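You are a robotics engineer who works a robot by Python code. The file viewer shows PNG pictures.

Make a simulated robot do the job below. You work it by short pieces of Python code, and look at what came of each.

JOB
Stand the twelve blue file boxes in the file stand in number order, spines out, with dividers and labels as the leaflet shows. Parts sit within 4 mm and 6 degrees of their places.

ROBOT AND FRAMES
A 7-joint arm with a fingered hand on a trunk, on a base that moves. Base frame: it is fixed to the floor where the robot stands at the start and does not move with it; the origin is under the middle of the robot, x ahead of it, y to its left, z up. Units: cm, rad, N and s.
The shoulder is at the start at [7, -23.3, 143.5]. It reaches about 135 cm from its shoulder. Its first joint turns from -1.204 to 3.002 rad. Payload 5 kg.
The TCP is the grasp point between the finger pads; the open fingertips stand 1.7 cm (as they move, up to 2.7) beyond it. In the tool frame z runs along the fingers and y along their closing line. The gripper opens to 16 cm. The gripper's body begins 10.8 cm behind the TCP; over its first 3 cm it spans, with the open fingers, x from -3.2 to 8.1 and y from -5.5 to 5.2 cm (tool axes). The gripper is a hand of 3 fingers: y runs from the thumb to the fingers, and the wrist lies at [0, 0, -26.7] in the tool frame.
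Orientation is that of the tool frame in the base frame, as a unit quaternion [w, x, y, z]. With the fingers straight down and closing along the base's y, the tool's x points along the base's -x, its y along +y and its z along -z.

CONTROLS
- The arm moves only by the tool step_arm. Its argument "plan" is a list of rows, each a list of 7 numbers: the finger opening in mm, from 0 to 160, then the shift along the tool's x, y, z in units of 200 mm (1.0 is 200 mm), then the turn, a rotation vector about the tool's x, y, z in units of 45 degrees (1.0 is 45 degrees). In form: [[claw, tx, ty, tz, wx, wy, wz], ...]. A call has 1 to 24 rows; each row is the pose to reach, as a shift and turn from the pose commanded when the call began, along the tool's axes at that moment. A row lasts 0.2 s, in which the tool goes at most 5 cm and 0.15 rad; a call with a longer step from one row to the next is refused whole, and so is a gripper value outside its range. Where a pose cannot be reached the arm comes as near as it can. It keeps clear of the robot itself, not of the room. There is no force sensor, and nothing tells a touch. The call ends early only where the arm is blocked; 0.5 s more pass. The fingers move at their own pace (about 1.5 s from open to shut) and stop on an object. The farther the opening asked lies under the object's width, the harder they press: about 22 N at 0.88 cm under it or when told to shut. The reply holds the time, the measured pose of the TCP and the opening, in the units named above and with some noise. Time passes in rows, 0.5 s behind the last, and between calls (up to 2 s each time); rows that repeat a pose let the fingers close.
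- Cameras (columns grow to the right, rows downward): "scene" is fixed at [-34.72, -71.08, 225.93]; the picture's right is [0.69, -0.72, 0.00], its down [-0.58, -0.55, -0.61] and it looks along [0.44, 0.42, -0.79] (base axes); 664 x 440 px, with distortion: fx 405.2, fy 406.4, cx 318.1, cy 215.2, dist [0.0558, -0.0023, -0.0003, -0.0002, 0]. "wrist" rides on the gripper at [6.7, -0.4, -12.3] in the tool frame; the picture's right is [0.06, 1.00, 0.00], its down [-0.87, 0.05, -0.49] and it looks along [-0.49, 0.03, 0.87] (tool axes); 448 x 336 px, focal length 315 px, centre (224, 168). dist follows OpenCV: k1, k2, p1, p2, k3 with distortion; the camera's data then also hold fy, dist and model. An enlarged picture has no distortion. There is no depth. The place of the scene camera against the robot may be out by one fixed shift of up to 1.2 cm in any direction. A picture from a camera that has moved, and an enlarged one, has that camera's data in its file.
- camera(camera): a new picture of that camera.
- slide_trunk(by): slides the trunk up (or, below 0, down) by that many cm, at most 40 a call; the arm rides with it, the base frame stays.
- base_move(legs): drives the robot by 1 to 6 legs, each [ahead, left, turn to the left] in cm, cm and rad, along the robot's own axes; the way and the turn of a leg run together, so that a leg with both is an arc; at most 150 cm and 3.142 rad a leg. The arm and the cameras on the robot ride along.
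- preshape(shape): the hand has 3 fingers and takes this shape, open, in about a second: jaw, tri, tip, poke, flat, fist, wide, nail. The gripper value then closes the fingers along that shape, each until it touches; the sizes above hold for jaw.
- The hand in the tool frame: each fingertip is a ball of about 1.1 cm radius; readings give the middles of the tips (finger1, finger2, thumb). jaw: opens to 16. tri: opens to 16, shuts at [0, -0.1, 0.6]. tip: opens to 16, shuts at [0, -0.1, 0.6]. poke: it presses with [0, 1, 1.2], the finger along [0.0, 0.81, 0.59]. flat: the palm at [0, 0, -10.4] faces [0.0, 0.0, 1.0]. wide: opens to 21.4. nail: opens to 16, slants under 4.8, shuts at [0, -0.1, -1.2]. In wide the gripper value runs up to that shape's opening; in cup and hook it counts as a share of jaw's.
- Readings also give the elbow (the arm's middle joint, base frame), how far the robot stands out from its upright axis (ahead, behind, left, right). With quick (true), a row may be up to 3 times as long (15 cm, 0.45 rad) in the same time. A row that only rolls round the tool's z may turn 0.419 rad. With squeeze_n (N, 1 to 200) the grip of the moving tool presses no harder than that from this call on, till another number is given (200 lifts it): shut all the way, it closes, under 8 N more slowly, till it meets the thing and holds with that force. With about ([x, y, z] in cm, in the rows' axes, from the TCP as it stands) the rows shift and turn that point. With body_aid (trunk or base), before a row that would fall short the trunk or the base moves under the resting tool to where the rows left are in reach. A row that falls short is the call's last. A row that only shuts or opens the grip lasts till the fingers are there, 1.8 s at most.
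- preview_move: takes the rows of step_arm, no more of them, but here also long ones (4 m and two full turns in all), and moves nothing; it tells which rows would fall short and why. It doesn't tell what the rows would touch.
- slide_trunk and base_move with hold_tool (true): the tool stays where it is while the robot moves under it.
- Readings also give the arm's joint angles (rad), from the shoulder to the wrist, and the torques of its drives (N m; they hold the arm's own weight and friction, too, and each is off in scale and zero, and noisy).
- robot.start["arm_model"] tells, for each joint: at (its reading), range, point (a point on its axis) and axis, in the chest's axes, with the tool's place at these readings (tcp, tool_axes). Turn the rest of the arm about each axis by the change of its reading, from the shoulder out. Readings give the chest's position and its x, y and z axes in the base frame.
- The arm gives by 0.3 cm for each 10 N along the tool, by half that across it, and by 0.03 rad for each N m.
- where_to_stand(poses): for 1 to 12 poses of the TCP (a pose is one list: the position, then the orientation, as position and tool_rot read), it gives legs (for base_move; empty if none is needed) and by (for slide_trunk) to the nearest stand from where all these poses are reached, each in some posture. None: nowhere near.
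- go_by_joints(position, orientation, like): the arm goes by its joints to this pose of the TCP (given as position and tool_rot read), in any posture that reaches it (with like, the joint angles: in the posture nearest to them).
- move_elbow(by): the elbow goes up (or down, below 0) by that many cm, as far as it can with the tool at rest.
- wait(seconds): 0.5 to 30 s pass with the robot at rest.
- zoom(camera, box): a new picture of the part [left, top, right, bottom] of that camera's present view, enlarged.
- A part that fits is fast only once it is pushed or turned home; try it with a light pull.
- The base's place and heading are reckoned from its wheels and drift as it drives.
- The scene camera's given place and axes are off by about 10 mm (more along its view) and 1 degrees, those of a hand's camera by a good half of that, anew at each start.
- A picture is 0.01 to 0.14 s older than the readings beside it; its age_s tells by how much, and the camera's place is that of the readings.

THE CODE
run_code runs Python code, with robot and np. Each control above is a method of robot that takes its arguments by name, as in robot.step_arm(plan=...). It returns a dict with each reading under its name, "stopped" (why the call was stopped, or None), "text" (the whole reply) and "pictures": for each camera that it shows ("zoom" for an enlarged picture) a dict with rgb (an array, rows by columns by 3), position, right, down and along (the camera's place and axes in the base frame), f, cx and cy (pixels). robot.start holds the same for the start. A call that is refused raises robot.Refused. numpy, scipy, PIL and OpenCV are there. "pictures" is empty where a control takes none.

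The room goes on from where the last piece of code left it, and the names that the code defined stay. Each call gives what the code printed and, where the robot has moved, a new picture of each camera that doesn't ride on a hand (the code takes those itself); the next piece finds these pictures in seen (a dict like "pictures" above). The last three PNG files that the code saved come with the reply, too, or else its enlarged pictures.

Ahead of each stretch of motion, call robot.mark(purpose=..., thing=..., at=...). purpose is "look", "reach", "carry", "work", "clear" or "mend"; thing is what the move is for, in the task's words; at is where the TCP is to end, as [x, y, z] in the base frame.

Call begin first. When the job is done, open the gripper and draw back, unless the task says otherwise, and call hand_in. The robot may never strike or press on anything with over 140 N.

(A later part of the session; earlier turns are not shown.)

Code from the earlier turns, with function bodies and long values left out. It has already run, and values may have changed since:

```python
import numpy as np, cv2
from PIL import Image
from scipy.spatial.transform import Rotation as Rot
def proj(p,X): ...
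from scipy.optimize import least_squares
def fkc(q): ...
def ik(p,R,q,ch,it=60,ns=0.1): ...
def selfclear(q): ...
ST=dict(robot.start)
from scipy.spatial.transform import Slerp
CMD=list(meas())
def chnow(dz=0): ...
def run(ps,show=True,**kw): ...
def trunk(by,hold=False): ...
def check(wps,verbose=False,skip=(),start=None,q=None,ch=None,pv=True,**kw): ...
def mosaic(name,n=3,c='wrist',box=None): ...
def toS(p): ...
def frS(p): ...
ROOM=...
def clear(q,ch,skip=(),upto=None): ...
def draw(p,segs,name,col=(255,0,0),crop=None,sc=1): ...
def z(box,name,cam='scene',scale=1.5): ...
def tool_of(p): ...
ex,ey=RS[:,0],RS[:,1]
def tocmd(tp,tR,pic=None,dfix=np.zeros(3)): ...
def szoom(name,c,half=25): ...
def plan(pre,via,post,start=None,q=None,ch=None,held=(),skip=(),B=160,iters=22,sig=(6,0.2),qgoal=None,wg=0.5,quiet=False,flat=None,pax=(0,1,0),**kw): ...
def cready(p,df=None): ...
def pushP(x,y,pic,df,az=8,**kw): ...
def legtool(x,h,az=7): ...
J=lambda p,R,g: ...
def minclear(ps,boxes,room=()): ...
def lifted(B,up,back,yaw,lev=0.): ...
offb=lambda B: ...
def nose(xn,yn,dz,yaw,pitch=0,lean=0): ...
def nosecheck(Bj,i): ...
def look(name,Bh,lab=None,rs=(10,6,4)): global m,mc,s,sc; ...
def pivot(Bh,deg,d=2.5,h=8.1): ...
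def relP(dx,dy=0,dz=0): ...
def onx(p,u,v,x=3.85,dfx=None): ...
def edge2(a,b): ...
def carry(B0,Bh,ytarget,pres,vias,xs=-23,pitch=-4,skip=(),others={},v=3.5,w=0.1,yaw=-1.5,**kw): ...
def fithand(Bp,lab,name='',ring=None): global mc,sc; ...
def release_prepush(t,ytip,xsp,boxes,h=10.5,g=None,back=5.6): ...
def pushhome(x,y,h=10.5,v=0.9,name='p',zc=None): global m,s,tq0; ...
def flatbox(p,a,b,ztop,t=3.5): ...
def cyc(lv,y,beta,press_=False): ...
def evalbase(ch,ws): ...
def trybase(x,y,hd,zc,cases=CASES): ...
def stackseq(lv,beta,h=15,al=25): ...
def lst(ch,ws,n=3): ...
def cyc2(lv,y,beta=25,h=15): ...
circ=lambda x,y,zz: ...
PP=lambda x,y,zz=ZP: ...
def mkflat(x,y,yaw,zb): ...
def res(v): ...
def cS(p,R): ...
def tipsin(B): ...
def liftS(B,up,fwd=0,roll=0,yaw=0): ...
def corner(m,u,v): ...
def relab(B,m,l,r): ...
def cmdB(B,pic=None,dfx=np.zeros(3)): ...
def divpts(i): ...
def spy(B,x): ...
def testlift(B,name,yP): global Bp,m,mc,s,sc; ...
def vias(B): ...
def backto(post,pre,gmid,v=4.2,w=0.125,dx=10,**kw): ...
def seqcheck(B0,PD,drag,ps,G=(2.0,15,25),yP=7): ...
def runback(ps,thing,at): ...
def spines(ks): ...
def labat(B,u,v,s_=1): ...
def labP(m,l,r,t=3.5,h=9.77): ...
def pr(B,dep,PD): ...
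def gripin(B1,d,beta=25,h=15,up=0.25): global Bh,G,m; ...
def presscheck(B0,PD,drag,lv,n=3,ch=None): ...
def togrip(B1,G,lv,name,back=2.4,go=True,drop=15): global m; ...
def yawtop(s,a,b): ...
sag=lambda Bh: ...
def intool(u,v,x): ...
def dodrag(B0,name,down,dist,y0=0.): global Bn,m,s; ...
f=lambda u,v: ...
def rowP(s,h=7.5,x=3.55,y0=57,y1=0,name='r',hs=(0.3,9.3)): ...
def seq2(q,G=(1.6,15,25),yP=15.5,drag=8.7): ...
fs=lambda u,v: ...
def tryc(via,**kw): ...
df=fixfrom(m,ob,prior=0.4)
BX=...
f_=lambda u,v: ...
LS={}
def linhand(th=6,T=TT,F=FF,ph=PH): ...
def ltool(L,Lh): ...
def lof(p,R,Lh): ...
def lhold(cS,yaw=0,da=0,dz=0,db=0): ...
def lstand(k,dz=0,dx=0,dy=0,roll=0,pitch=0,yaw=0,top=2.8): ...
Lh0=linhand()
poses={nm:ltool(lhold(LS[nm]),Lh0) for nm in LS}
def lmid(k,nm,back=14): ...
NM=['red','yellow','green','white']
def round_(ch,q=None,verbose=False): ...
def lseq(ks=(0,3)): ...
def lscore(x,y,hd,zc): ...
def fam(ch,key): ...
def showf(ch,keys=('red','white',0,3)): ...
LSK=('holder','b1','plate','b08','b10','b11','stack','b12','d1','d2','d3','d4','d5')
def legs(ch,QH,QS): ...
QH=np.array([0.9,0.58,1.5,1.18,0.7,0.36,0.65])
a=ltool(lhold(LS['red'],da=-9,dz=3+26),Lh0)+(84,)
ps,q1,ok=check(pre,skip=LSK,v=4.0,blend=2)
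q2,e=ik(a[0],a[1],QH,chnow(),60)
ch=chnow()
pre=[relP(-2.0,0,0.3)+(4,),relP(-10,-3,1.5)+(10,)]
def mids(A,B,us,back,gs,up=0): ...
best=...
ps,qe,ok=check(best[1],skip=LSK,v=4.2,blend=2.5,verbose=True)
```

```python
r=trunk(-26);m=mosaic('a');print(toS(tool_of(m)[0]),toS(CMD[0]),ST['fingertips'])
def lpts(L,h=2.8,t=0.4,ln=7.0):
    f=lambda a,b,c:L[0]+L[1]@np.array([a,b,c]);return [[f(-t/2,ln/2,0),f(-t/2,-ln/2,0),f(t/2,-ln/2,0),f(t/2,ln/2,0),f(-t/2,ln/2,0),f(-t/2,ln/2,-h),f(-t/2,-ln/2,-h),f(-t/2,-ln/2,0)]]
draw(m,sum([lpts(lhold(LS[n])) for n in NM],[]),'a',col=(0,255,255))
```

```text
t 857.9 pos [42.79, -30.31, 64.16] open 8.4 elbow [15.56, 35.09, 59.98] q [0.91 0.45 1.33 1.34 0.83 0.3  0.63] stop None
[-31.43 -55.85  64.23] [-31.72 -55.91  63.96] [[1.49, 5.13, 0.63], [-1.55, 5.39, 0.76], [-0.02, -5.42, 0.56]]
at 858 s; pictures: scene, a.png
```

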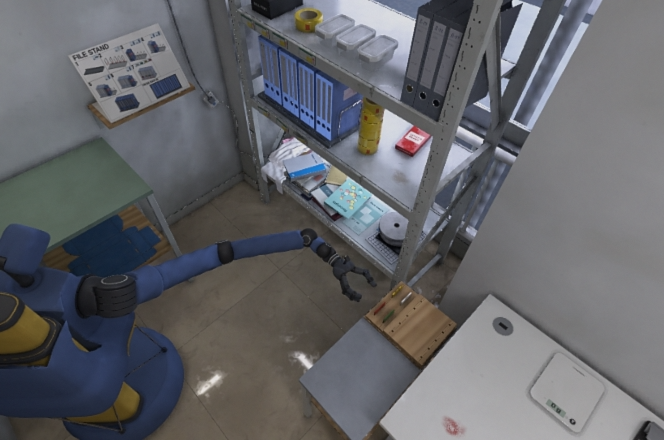

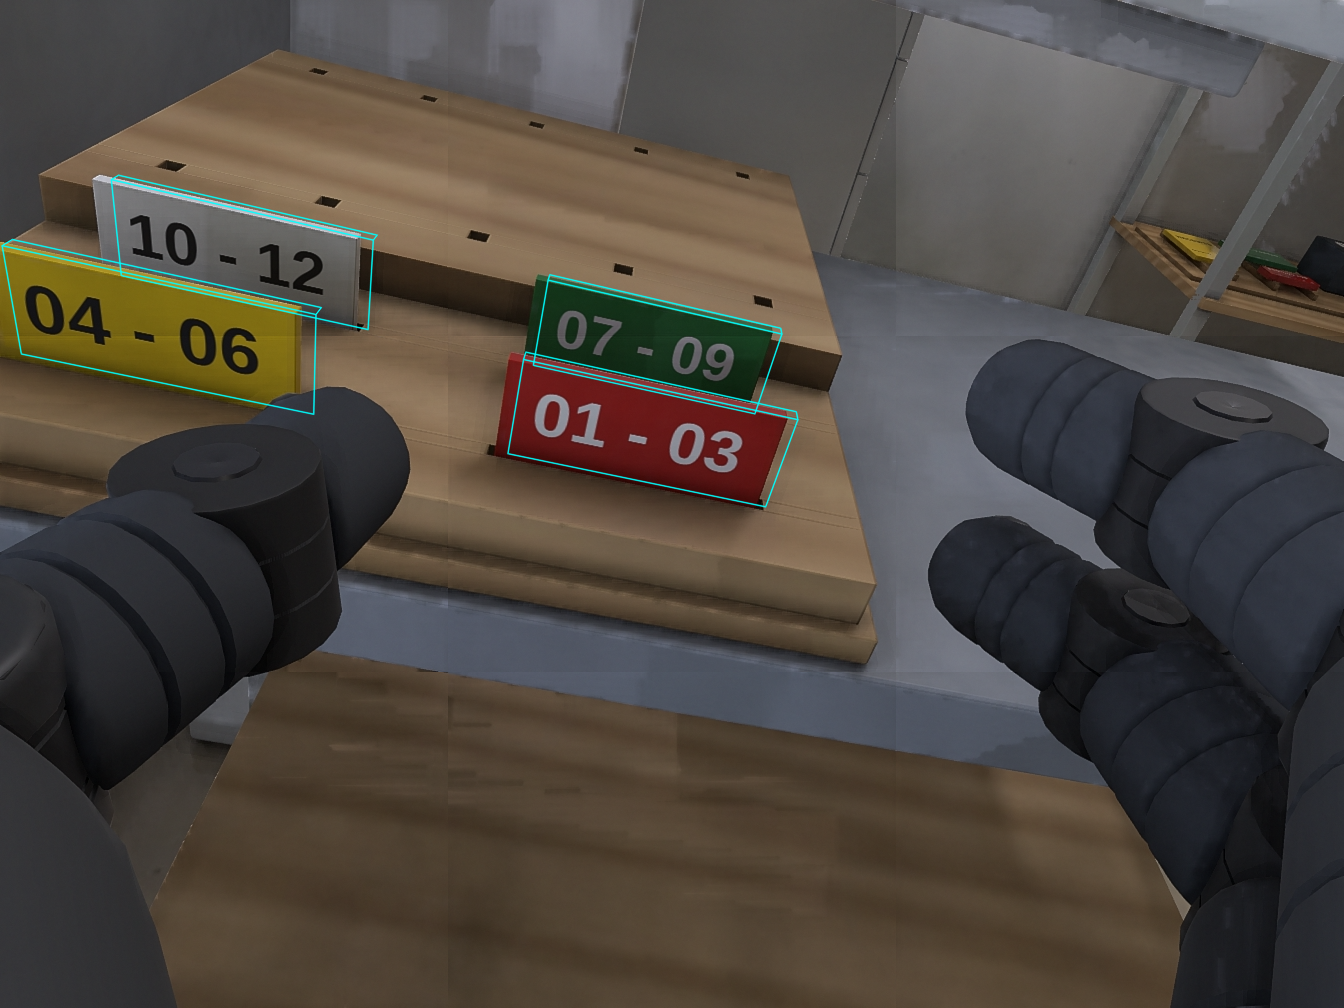

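```python
from scipy.ndimage import map_coordinates,gaussian_filter
def lpt(L,a,b,c):return L[0]+L[1]@np.array([a,b,c])
def sampedge(pc,A,B,r,n=14,u0=0.08,u1=0.92,im=None):
    """sub-pixel colour edge points near the projected segment A-B"""
    im=pc['sm'];out=[];us=np.linspace(u0,u1,n);uv=proj(pc,[A+(B-A)*u for u in us]);d=uv[-1]-uv[0];d/=np.linalg.norm(d);nn=np.array([-d[1],d[0]]);ts=np.arange(-r,r+0.01,0.25)
    for p_,u in zip(uv,us):
        if not(r<p_[0]<im.shape[1]-r and r<p_[1]<im.shape[0]-r):continue
        XY=p_+ts[:,None,None]*nn+np.arange(-3,4)[None,:,None]*d
        pr_=np.stack([map_coordinates(im[...,c],[XY[...,1],XY[...,0]],order=1).mean(1) for c in range(3)],1)
        g=np.linalg.norm(pr_[4:]-pr_[:-4],axis=1);i=int(np.argmax(g))
        if g[i]<4 or i in(0,len(g)-1):continue
        w=np.maximum(g[max(i-5,0):i+6]-0.6*g[i],0);t=(ts[2:-2][max(i-5,0):i+6]*w).sum()/w.sum();out.append(p_+t*nn)
    return out
def prep(pc):
    if 'sm' not in pc:pc['sm']=gaussian_filter(np.sqrt(pc['rgb'].astype(float))*16,(0.7,0.7,0))
    return pc
def lineres(pc,A,B,uv):
    a,b=proj(pc,[A,B]);d=(b-a)/np.linalg.norm(b-a);return (np.array(uv)-a)@np.array([-d[1],d[0]])
def fitlines(L0,items,rs=(10,4,2),pp=(1,1,1),pr=(3,3,3),name=None,extra=None,verbose=True):
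    """items: (picture, a, b, u0, u1) edges in the label's frame"""
    mk=lambda x:(L0[0]+L0[1]@x[:3],L0[1]@Rot.from_rotvec(np.radians(x[3:])).as_matrix());x=np.zeros(6)
    for r in rs:
        L=mk(x);ob=[(prep(pc),a,b,sampedge(pc,lpt(L,*a),lpt(L,*b),r,u0=u0,u1=u1)) for pc,a,b,u0,u1 in items];ob=[o for o in ob if len(o[3])]
        def res(x):
            L=mk(x);d=np.concatenate([lineres(pc,lpt(L,*a),lpt(L,*b),uv) for pc,a,b,uv in ob]);c=max(r/4,0.7)
            return np.r_[np.sign(d)*c*np.sqrt(np.log1p((d/c)**2))*0.6,extra(L) if extra else [],x[:3]/pp,x[3:]/pr]
        o=least_squares(res,x);x=o.x
    L=mk(x);sd=np.sqrt(np.diag(np.linalg.inv(o.jac.T@o.jac)))
    if verbose:print('shift',x[:3].round(2),'turn',x[3:].round(2),'sd',sd.round(2),'res',[(len(uv),round(float(np.median(lineres(pc,lpt(L,*a),lpt(L,*b),uv))),1)) for pc,a,b,uv in ob])
    if name:
        pc=items[0][0];im=np.ascontiguousarray(pc['rgb']).copy();im=cv2.resize(im,None,fx=2,fy=2,interpolation=cv2.INTER_CUBIC);al=[]
        for p_,a,b,uv in ob:
            if p_ is pc:
                e=(proj(pc,[lpt(L,*a),lpt(L,*b)])+0.5)*2-0.5;al+=list(e);cv2.polylines(im,[(e*16).astype(np.int32)],False,(0,255,255),1,cv2.LINE_AA,4)
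                for q in uv:cv2.circle(im,tuple((((q+0.5)*2-0.5)*16).astype(int)),32,(255,255,0),-1,cv2.LINE_AA,4)
        al=np.array(al);lo=np.maximum(al.min(0)-130,0).astype(int);hi=(al.max(0)+130).astype(int);Image.fromarray(im[lo[1]:hi[1],lo[0]:hi[0]]).save(name+'.png')
    return L
def ledges(pc,h=2.7,ends=(0.1,0.9),bottom=None):
    E=[(pc,(-0.2,3.5,0),(-0.2,-3.5,0),0.05,0.95),(pc,(0.2,3.5,0),(0.2,-3.5,0),0.05,0.95),(pc,(-0.2,3.5,0),(-0.2,3.5,-h),*ends),(pc,(-0.2,-3.5,0),(-0.2,-3.5,-h),*ends)]
    if bottom:E.append((pc,(-0.2,3.5,-bottom),(-0.2,-3.5,-bottom),0.05,0.95))
    return E
mc=prep(cready(m));L0=lhold(LS['red'],db=0.33)
Lr=fitlines(L0,ledges(mc)+[(mc,(-0.25,3.4,-2.8),(-0.25,-3.4,-2.8),0.05,0.95)],rs=(4,3,2),pr=(1,1,1),name='b');print(toS(Lr[0]))
def drawtips(m,name='c',tp=None):
    pT,RT_=tool_of(m);mc=cready(m);segs=[]
    for t in (tp if tp is not None else ST['fingertips']):
        c=pT+RT_@np.array(t);d=c-mc['position'];D=np.linalg.norm(d);d/=D;e1=np.cross(d,[0,0,1.]);e1/=np.linalg.norm(e1);e2=np.cross(d,e1);rr=1.1*np.sqrt(1-1.21/D**2)
        segs.append([c-d*1.21/D+rr*(np.cos(a)*e1+np.sin(a)*e2) for a in np.linspace(0,6.283,40)])
    draw(m,segs,name,col=(255,255,0),crop=(200,280,1200,720))
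drawtips(m)
```

```text
shift [-0.28 -0.    0.09] turn [-0.19  0.16  0.03] sd [0.06 0.02 0.03 0.41 0.57 0.71] res [(14, 0.1), (14, -0.4), (14, -0.1), (14, 0.0), (14, 0.1)]
[-31.35 -64.95  61.05]
at 858 s; pictures: b.png, c.png
```

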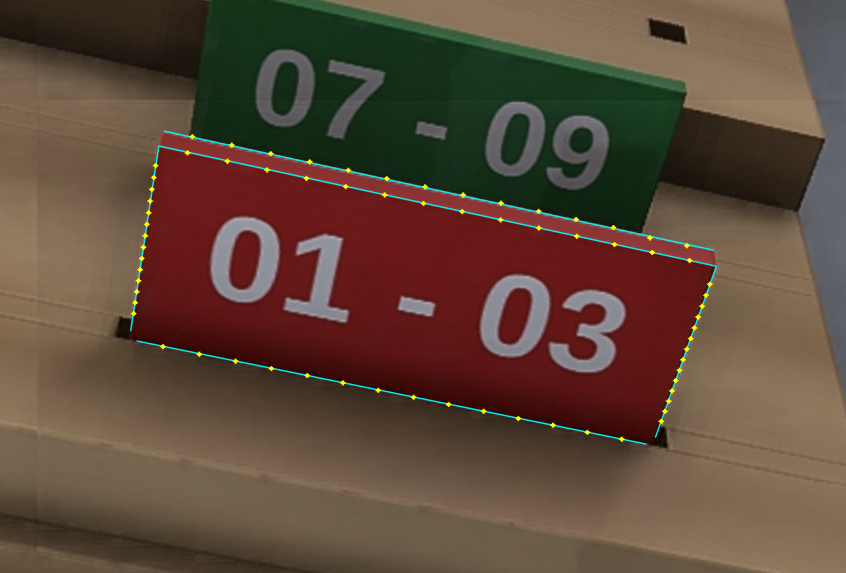

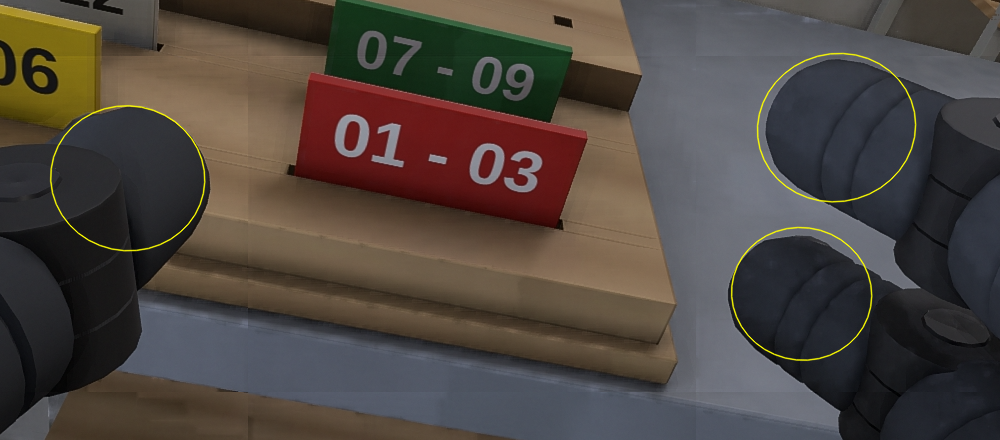

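```python
def lmove(L,da=0,db=0,dz=0):return L[0]+L[1]@[da,db,dz],L[1]
def lrel(m,L,tp=None):
    pT,RT_=tool_of(m);tp=tp if tp is not None else [[1.5,ST['fingertips'][0][1],0.6],[-1.5,ST['fingertips'][1][1],0.6],[0,ST['fingertips'][2][1],0.48]]
    for nm,t in zip(('upper','lower','thumb'),tp):print('  ',nm,(L[1].T@(pT+RT_@np.array(t)-L[0])).round(2),end='')
    print()
def HB(ps,sh=np.zeros(3)):
    R_={'top':([-39,-76,50],[-12.5,-62.2,58.2]),'back':([-39,-94,50],[-12.5,-73,59.8])}
    for nm in LIN:R_[nm]=([LS[nm][0]-3.5,LS[nm][1]-0.2,55],[LS[nm][0]+3.5,LS[nm][1]+0.2,60.96])
    ROOM.update({'h_'+k:v for k,v in R_.items()});c=minclear([(p-sh,R,g) for p,R,g in ps],{},['h_'+k for k in R_]+['stool','postR'])
    for k in R_:del ROOM['h_'+k]
    return c
LIN=['red','yellow','green','white']
Lr=(Lr[0],lhold(LS['red'],yaw=0.05)[1]);SH=CMD[0]-tool_of(m)[0];SHs=Lr[0]-frS(LS['red'])-SH*0
w=[tocmd(*ltool(lmove(Lr,da=-3.5,dz=0.5),Lh0),m)+(84,),tocmd(*ltool(Lr,Lh0),m)+(84,)]
ps,qe,ok=check(w,v=1.6,blend=1,skip=LSK);c=HB(ps,SH+SHs)
robot.mark(purpose='reach',thing='label 01-03',at=list(map(float,w[-1][0])))
if ok and c>0.3:
    run(ps);m=mosaic('a');mc=prep(cready(m))
    Lr2=fitlines(Lr,ledges(mc,ends=(0.55,0.95))+[(mc,(-0.25,3.4,-2.8),(-0.25,-3.4,-2.8),0.05,0.95)],rs=(12,4,2),pr=(1,1,1),name='b');lrel(m,Lr2)
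```

```text
rows 8 min self 16.0 margin 0.64 err 0.000 clr 12 stool 14 qend [0.86 0.58 1.43 1.16 0.77 0.32 0.7 ]
every row is in reach
{'h_top': (0.6, 7, 18), 'h_back': (6.6, 7, 16), 'h_red': (0.7, 6, 16), 'h_yellow': (1.5, 7, 18), 'h_green': (4.0, 7, 16), 'h_white': (4.6, 7, 16), 'stool': (2.9, 6, 18), 'postR': (20.3, 2, 20)}
t 860.0 pos [ 42.26 -38.8   60.9 ] err [0.12 0.02 0.06] [-0.06  0.3   0.03] open 8.4 elbow [15.98, 28.08, 60.59] q [0.86 0.57 1.42 1.19 0.78 0.31 0.68]
shift [ 0.05 -0.15 -0.06] turn [-0.13  0.18  0.13] sd [0.04 0.02 0.02 0.44 0.4  0.61] res [(14, 0.1), (14, -0.3), (14, -0.1), (14, 0.0), (14, 0.1)]
   upper [ 0.21 -4.79  2.19]   lower [-0.11 -5.55 -0.71]   thumb [-0.04  5.36 -1.03]
at 860 s; pictures: scene, a.png, b.png
```

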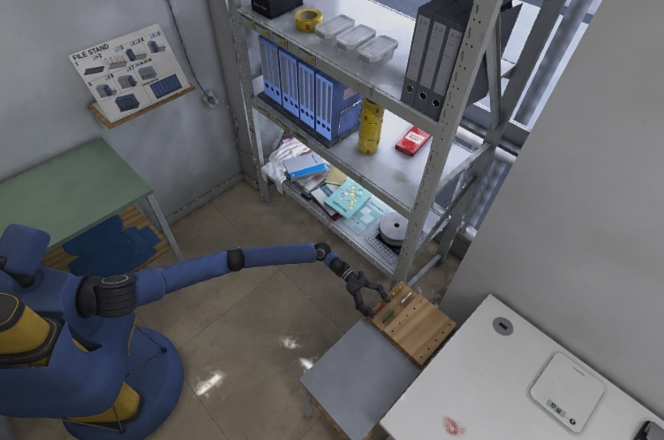

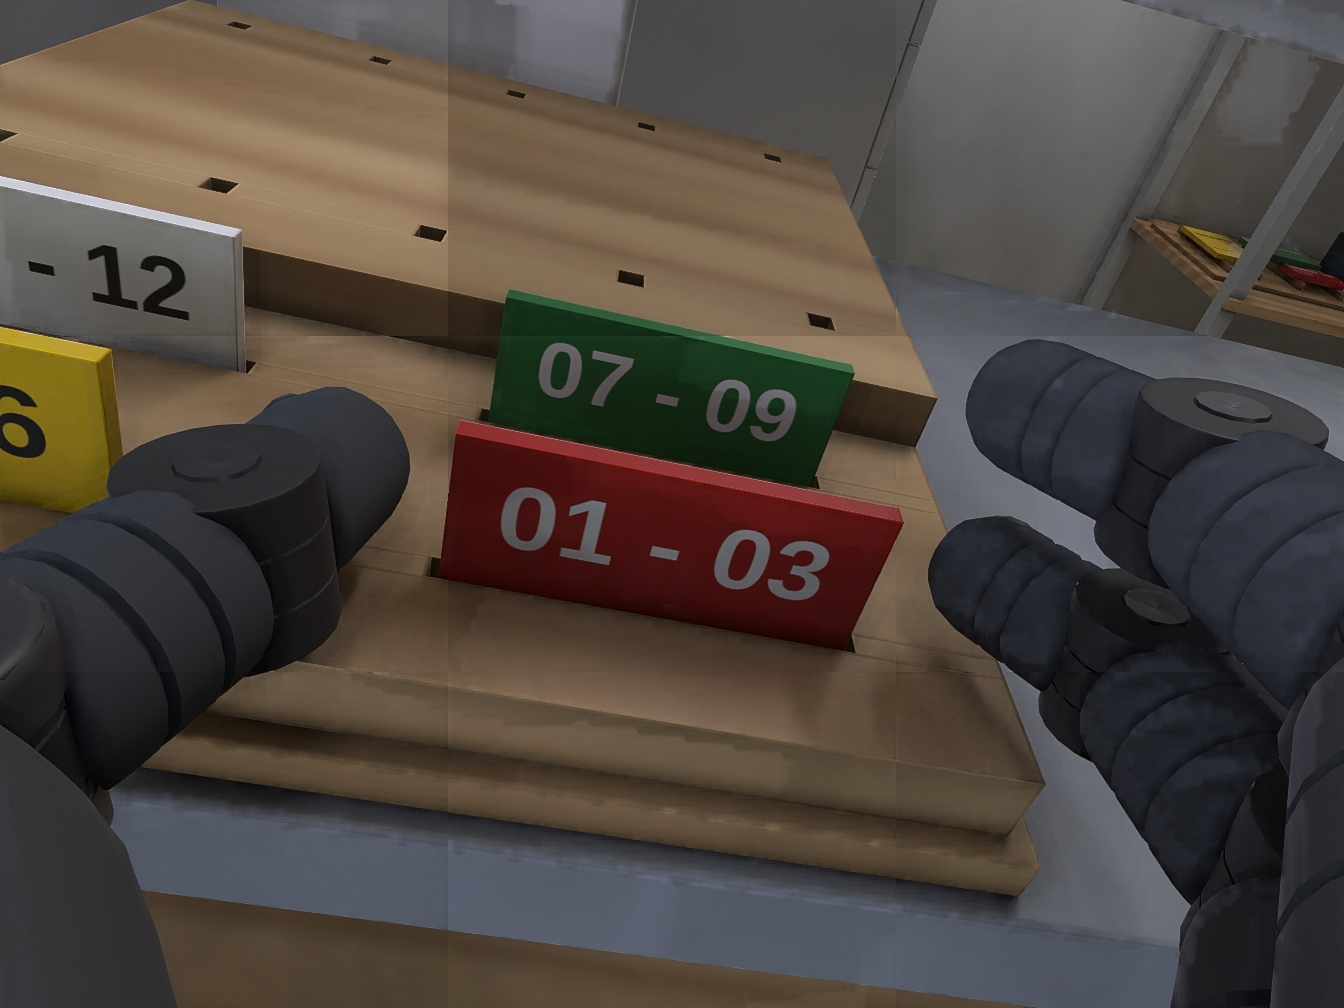

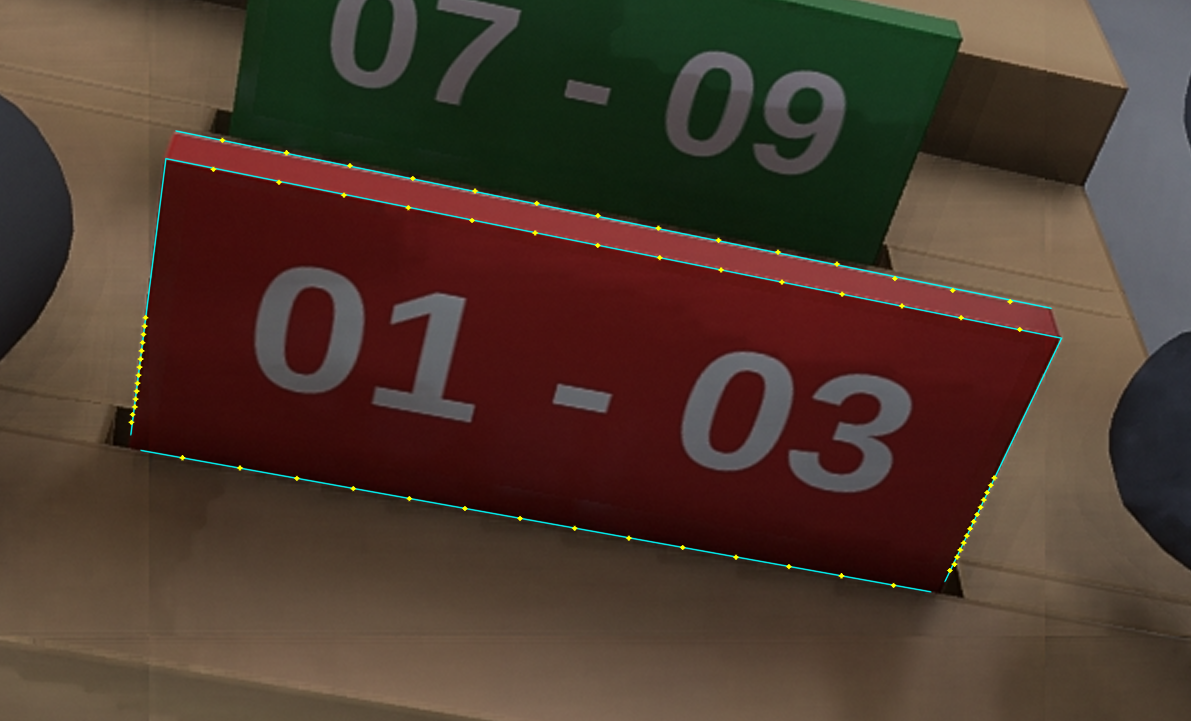

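```python
s=szoom('zA',frS(LS['red']),22);cs=cready(s);pT,RT_=tool_of(m);sh=frS(LS['red'])-Lr2[0];segs=lpts((Lr2[0]+sh,Lr2[1]))
for t in[[1.5,5.25,0.6],[-1.5,5.3,0.6],[0,-5.4,0.48]]:
    c=pT+RT_@np.array(t)+sh;d=c-cs['position'];d/=np.linalg.norm(d);e1=np.cross(d,[0,0,1.]);e1/=np.linalg.norm(e1);e2=np.cross(d,e1)
    segs.append([c+1.1*(np.cos(a)*e1+np.sin(a)*e2) for a in np.linspace(0,6.283,40)])
draw(s,segs,'b',col=(255,255,0))
drawtips(m,'c',[[1.5,5.25,0.6],[-1.5,5.3,0.6],[0,-5.4,0.48]])
```

```text
at 860 s; pictures: zA.png, b.png, c.png
```

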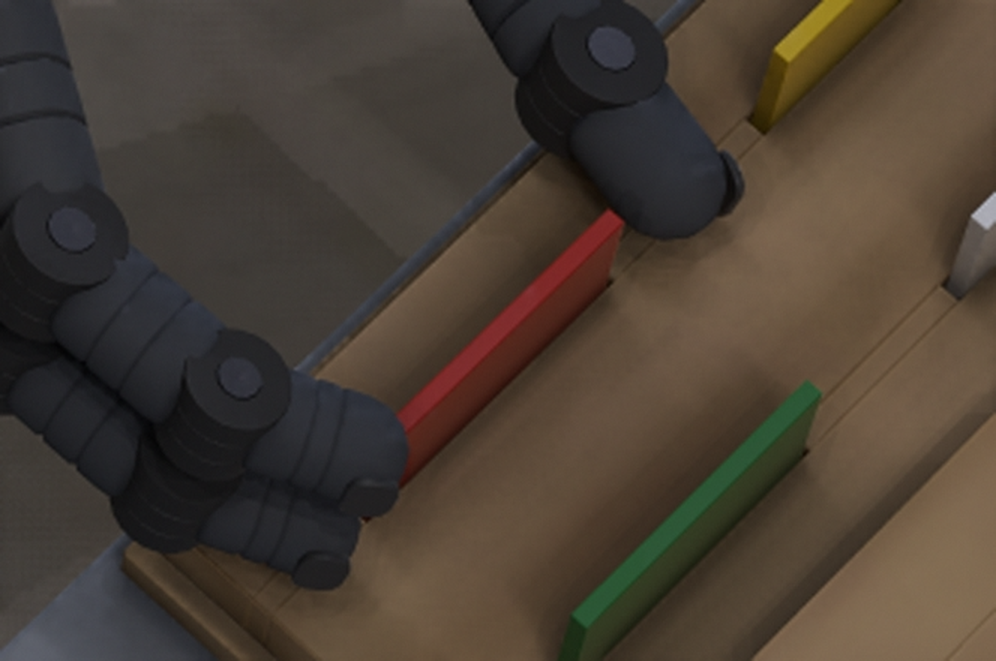

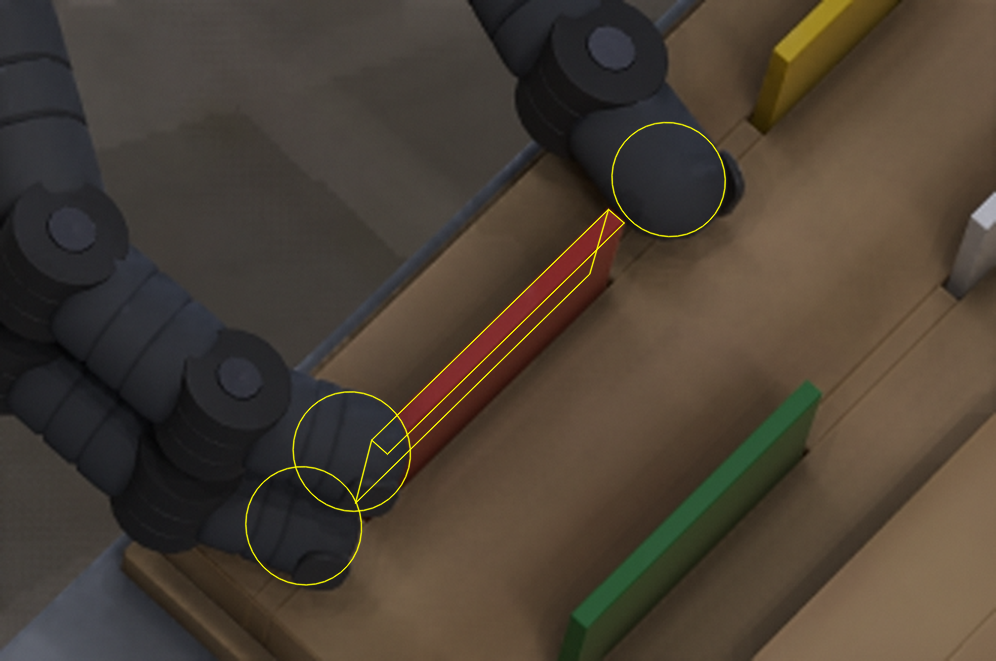

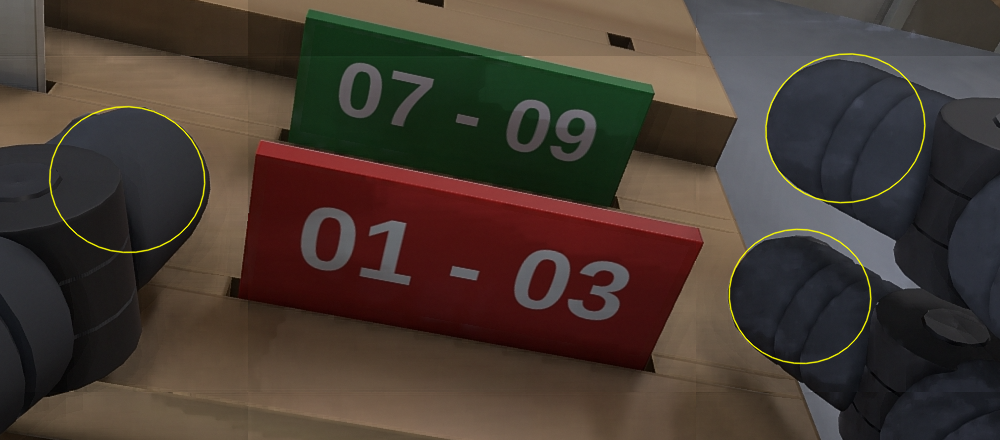

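```python
import inspect
m=mosaic('m0')
s=z([0,0,664,440],'sAll',scale=1.5)
print(ST['position'],ST['opening'],ST['fingertips'],ST['joint angles'])
print(CMD)
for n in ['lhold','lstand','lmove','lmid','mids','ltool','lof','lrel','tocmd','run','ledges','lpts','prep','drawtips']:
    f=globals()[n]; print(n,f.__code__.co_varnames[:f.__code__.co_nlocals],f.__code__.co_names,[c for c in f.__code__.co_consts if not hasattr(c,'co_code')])
```

```text
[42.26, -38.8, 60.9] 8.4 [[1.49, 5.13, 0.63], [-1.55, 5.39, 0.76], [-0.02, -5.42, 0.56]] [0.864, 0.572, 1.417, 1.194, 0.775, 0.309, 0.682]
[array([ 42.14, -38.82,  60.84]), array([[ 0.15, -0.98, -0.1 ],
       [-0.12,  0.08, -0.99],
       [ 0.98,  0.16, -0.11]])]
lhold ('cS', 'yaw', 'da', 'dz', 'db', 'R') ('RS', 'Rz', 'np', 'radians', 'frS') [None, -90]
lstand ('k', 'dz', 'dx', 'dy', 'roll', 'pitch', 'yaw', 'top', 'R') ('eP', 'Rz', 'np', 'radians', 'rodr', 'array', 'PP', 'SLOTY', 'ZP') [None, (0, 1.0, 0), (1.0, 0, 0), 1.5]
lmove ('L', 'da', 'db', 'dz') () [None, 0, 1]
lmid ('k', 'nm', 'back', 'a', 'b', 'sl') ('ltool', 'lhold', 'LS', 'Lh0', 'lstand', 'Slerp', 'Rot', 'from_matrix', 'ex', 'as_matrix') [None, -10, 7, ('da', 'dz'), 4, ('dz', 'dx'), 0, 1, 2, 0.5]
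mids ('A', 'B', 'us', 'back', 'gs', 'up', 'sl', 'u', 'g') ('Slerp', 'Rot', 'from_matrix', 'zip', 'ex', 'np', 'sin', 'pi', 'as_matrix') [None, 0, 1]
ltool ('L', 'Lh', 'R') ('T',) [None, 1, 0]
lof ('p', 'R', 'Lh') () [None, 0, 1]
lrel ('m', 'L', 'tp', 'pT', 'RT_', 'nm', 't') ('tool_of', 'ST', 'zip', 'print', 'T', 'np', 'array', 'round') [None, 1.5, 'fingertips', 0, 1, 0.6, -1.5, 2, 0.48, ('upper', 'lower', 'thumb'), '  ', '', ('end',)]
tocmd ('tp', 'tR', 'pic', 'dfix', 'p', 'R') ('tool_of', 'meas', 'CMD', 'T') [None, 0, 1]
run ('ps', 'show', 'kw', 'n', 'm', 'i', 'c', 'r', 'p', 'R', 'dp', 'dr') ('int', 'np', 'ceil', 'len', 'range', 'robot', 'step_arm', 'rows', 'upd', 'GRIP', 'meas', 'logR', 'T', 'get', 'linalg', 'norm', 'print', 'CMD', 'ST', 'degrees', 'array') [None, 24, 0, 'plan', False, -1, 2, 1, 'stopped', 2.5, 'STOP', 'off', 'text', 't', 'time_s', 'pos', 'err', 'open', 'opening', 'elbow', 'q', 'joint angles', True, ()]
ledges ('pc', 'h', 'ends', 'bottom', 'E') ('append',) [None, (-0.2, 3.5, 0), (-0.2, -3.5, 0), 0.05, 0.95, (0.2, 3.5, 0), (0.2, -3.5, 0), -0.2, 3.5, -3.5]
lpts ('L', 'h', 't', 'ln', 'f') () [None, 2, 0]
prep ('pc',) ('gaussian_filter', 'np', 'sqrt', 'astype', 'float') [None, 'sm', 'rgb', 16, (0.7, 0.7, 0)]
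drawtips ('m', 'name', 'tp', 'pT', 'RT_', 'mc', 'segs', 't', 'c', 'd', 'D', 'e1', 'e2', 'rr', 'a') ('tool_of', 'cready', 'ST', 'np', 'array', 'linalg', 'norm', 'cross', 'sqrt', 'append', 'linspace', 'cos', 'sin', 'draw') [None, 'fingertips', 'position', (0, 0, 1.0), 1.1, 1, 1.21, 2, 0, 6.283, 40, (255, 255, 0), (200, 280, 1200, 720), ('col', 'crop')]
at 860 s; pictures: m0.png, sAll.png
```

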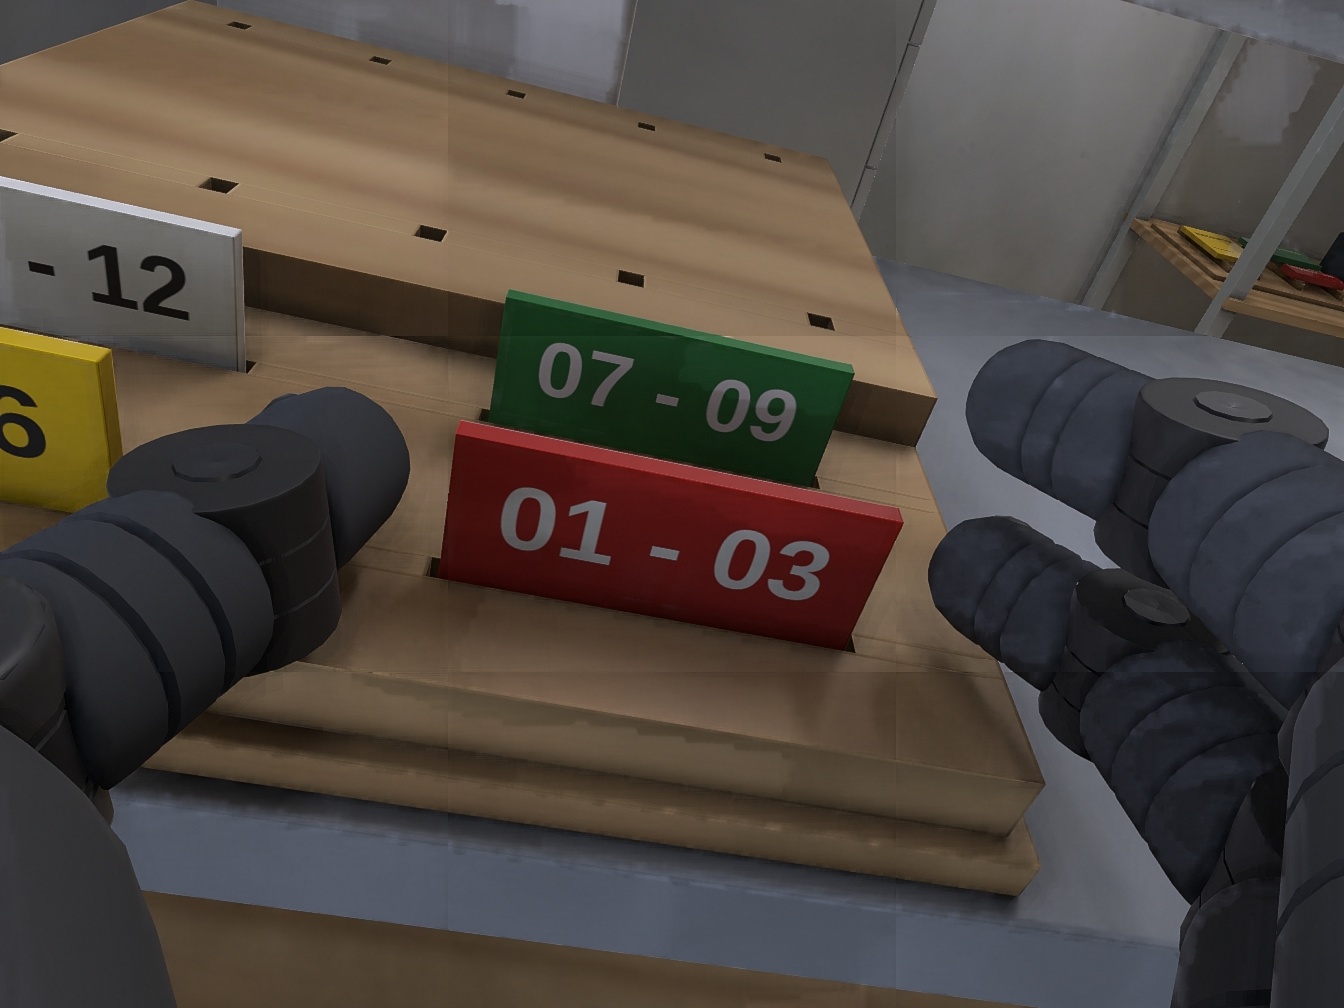

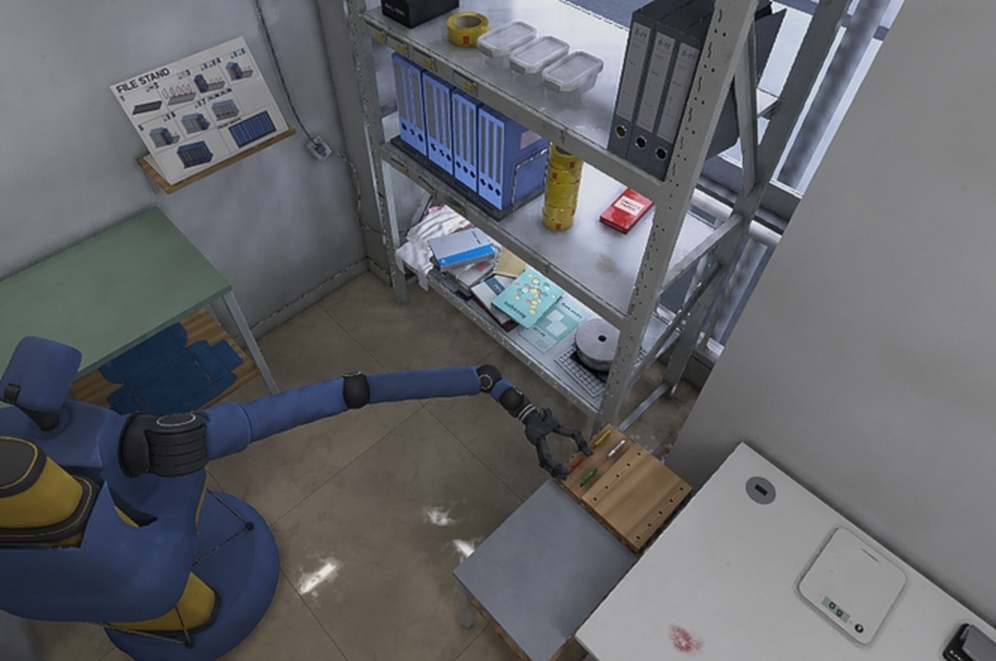

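```python
p0,R0=CMD[0].copy(),CMD[1].copy()
p1=p0+0.07*Lr2[1][:,0]
r=run([(p1,R0,72.),(p1,R0,58.),(p1,R0,58.),(p1,R0,58.)],squeeze_n=10)
print(ST['opening'],ST['fingertips'])
m=mosaic('m1')
lrel(m,Lr2)
```

```text
t 862.2 pos [ 42.39 -38.91  60.88] err [ 0.25 -0.02  0.04] [-0.07  0.17  0.03] open 6.02 elbow [15.97, 27.9, 60.63] q [0.87 0.57 1.42 1.19 0.78 0.31 0.68]
6.02 [[1.44, 3.49, 0.56], [-1.52, 4.52, 0.71], [-0.04, -4.21, 0.45]]
   upper [ 0.32 -2.98  2.13]   lower [ 0.   -4.48 -0.65]   thumb [ 0.06  4.37 -0.6 ]
at 862 s; pictures: scene, m1.png
```

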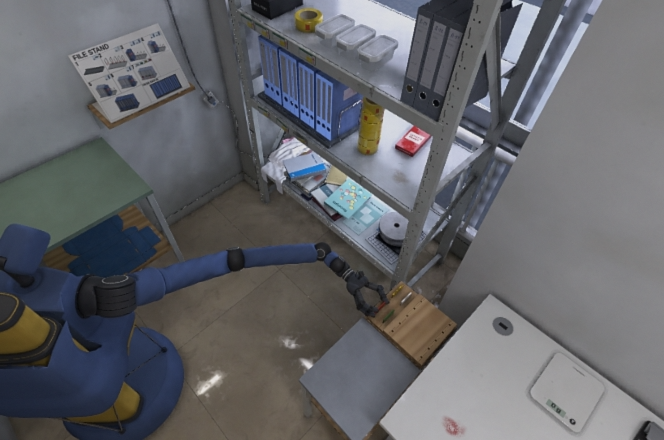

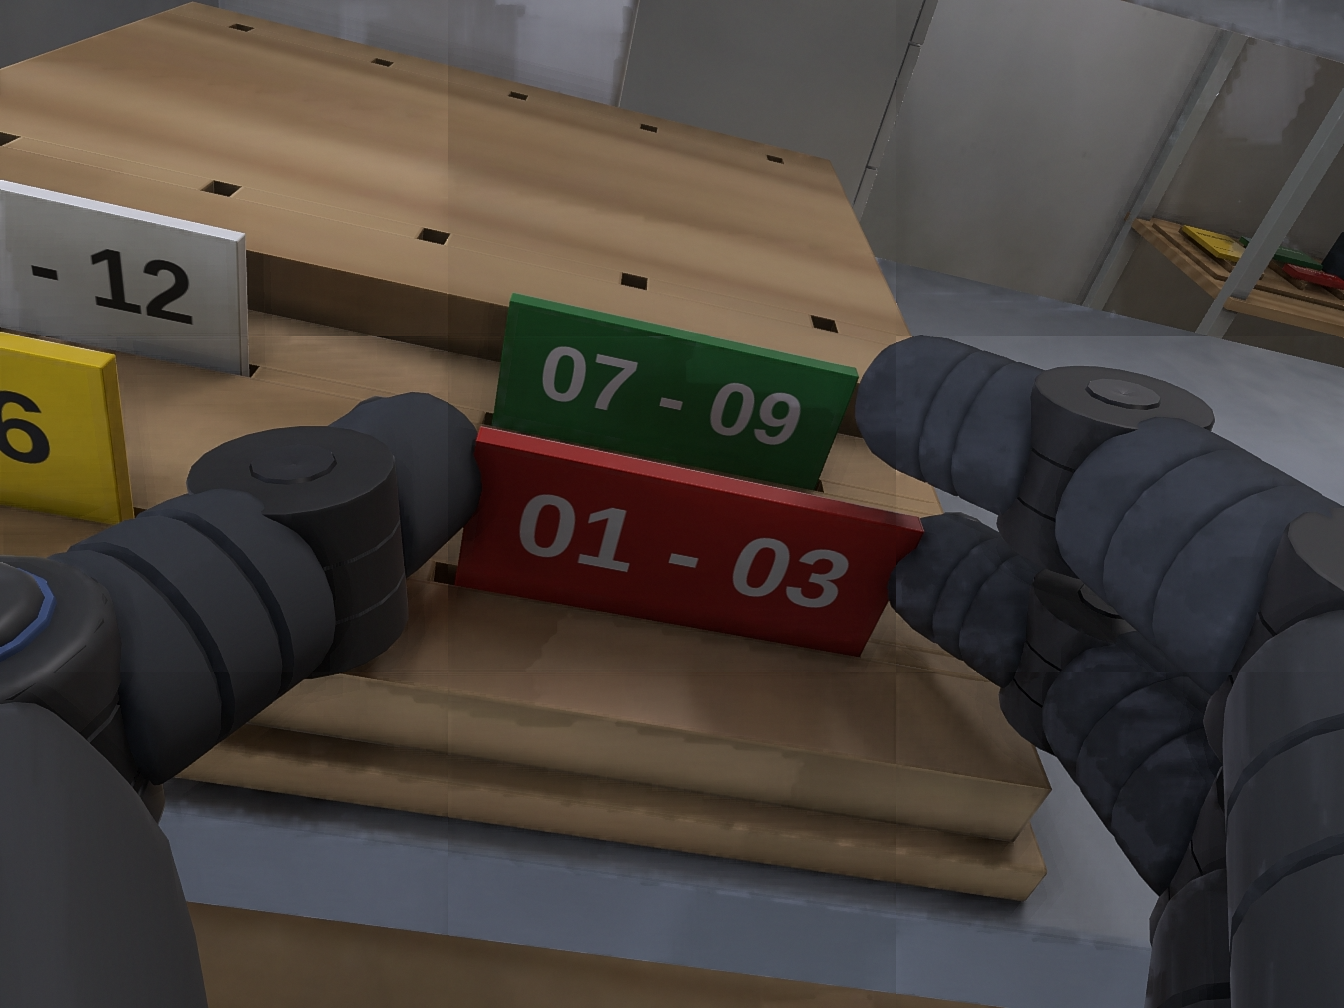

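```python
Lt=lstand(0)
robot.mark(purpose='carry',thing='label 01-03',at=[float(v) for v in ltool(Lt,Lh0)[0]])
p0,R0=CMD[0].copy(),CMD[1].copy()
up=np.array([0,0,1.])
ps=[(p0+up*h,R0,58.) for h in (0.4,1.1,2.0,3.1,4.2,5.0)]
r=run(ps)
print(ST['opening'],ST['fingertips'])
m=mosaic('m2')
```

```text
t 864.0 pos [ 42.17 -39.08  66.09] err [ 0.03 -0.19  0.25] [-0.31 -0.04  0.03] open 6.04 elbow [16.87, 28.56, 62.44] q [0.9  0.59 1.37 1.24 0.79 0.28 0.63]
6.04 [[1.53, 3.53, 0.53], [-1.52, 4.52, 0.71], [0.03, -4.12, 0.5]]
at 864 s; pictures: scene, m2.png
```

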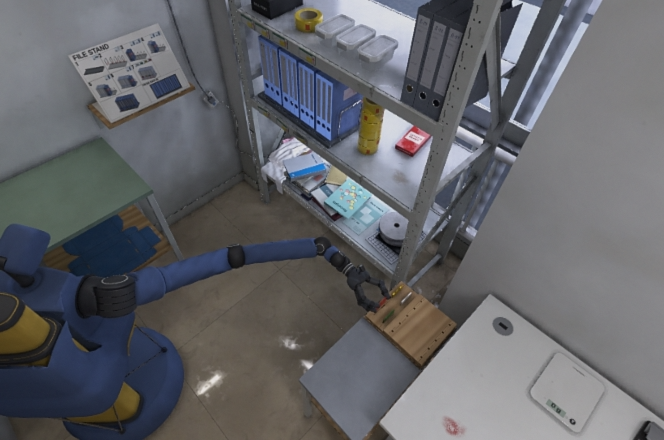

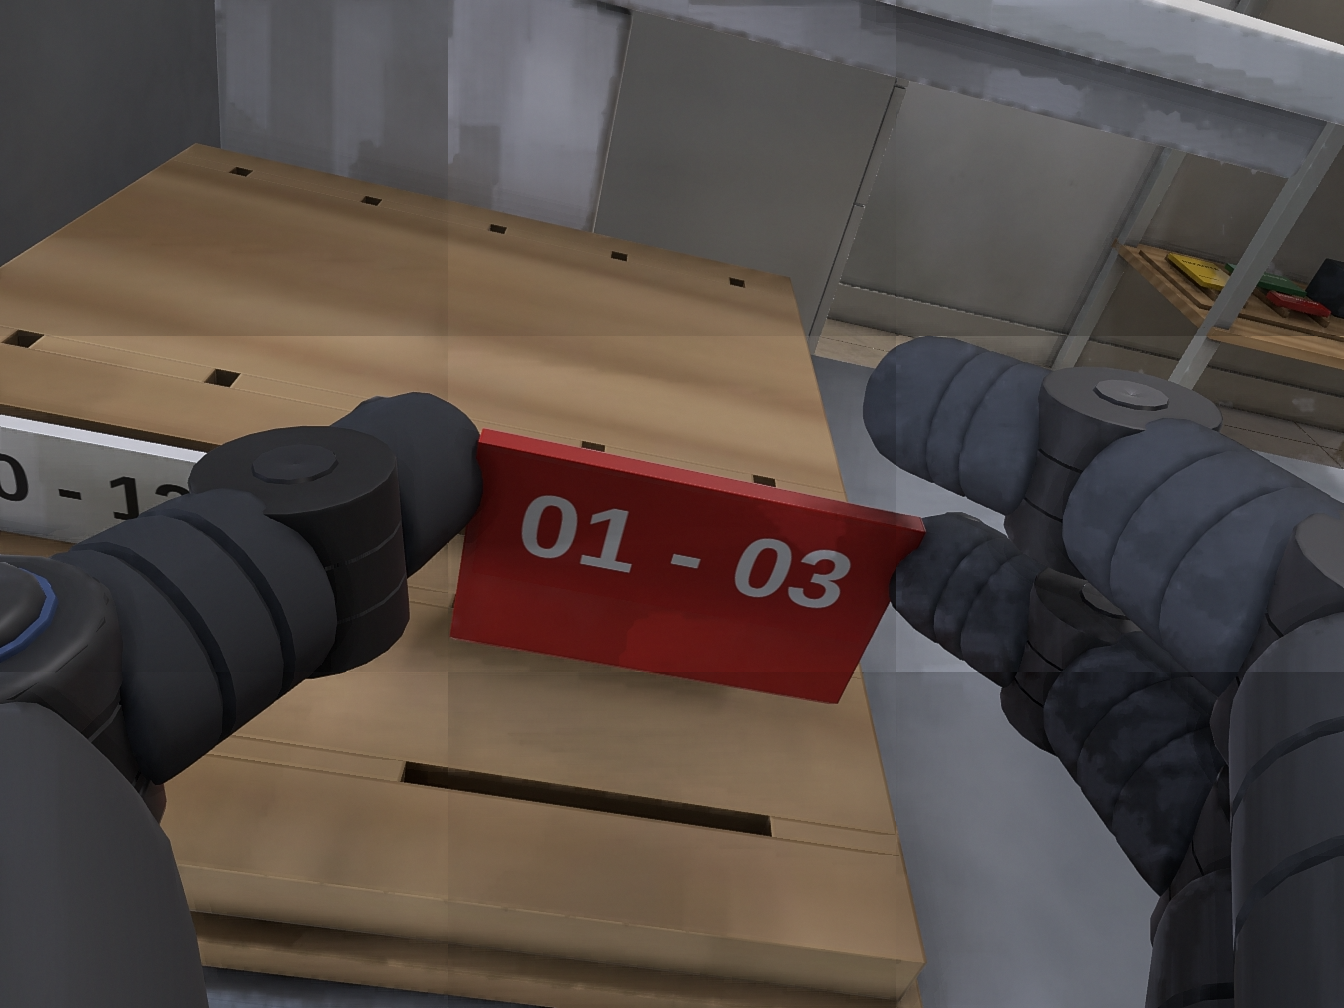

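```python
from scipy.optimize import least_squares
from scipy.spatial.transform import Rotation as Rot
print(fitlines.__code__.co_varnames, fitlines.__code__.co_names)
mc=prep(cready(m))
print(mc.keys())
def cfit(mc,L0,obs,h=None):
    def un(x): return (L0[0]+x[:3], L0[1]@Rot.from_rotvec(x[3:6]).as_matrix())
    def res(x):
        L=un(x); hh=x[6] if h is None else h
        o=[]
        for (a,b,c),px in obs:
            o+=list(np.array(proj(mc,lpt(L,a,b,-hh*c))).ravel()[:2]-np.array(px))
        return np.array(o+[0.01*(x[6]-4)])
    s=least_squares(res,np.r_[np.zeros(6),4.0])
    return un(s.x),s.x[6],s.fun
pT,RT=tool_of(m)
L0=lof(pT,RT,Lh0)
obs=[((-0.2,3.5,0),(478,442)),((0.2,3.5,0),(482,429)),((-0.2,-3.5,0),(924,533)),((0.2,-3.5,0),(920,519)),((-0.2,3.5,1),(451,637)),((-0.2,-3.5,1),(838,703))]
L1,hh,rs=cfit(mc,L0,obs); print(L1,hh,rs)
L1,_,rs=cfit(mc,L0,obs,h=4.0); print(L1,rs)
print(ledges(mc,h=4.0,bottom=4.0)[-1][1:] , len(ledges(mc,h=4.0,bottom=4.0)))
for it in ledges(mc,h=4.0,bottom=(0.05,0.95)): print(it[1:])
```

```text
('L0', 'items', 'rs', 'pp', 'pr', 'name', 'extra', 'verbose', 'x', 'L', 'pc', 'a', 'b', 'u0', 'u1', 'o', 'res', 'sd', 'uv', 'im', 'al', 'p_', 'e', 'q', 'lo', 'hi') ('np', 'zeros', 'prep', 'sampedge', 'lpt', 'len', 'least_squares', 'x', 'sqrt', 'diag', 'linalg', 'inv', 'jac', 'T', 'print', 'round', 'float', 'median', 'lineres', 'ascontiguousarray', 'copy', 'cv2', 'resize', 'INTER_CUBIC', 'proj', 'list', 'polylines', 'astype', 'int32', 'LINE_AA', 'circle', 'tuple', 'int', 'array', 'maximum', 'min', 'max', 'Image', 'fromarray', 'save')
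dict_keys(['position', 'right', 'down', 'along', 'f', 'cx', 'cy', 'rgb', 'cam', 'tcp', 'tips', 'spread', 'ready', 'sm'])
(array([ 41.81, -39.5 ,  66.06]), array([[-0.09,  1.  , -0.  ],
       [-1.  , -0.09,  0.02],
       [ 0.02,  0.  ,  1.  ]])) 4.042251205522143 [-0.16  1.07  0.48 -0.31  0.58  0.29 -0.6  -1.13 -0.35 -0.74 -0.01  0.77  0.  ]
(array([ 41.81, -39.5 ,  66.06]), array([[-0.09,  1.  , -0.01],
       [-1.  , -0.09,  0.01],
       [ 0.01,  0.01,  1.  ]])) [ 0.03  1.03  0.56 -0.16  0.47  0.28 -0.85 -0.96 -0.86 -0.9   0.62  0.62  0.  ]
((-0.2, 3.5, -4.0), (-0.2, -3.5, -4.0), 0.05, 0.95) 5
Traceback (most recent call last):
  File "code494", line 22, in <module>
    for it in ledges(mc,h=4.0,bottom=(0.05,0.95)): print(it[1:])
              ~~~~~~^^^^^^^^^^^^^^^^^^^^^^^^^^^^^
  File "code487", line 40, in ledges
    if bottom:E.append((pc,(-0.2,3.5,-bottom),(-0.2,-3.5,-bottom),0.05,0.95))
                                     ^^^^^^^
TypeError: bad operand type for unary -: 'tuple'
at 864 s; pictures: none, as the robot has not moved
```

```python
def inhand(m,Lg,name='c',verbose=True):
    mc=prep(cready(m)); pT,RT=tool_of(m)
    L0=lof(pT,RT,Lg)
    L=fitlines(L0,ledges(mc,h=4.0,ends=(0.4,0.95),bottom=4.0),rs=(8,4,2),pp=(1,1,1),pr=(5,5,5),name=name,verbose=verbose)
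    return L,(RT.T@(L[0]-pT),RT.T@L[1])
Lg=(RT.T@(L1[0]-pT),RT.T@L1[1])
Lw,Lh1=inhand(m,Lg)
print(Lh0,Lh1, np.degrees(Rot.from_matrix(Lh0[1].T@Lh1[1]).as_rotvec()))
lrel(m,Lw)
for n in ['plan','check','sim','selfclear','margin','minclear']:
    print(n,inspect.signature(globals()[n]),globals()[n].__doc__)
print(LSK,LIN,NM)
```

```text
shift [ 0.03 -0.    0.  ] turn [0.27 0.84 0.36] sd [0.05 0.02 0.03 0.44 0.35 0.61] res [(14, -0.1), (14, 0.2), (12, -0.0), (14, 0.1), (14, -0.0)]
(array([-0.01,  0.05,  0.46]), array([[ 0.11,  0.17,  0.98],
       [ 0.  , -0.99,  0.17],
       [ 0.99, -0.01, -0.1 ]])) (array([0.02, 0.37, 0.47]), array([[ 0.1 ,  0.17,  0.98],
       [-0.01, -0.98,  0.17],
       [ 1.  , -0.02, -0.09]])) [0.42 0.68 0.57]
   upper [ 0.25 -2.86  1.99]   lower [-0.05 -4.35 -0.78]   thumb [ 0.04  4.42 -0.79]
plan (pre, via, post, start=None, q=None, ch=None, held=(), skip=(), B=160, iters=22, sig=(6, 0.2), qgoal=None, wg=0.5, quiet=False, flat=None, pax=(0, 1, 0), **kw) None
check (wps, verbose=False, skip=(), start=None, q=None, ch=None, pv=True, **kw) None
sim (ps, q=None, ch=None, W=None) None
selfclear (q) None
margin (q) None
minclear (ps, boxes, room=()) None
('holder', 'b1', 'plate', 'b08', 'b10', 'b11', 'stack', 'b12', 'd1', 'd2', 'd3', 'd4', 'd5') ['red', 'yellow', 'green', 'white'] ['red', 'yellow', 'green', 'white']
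at 864 s; pictures: c.png
```

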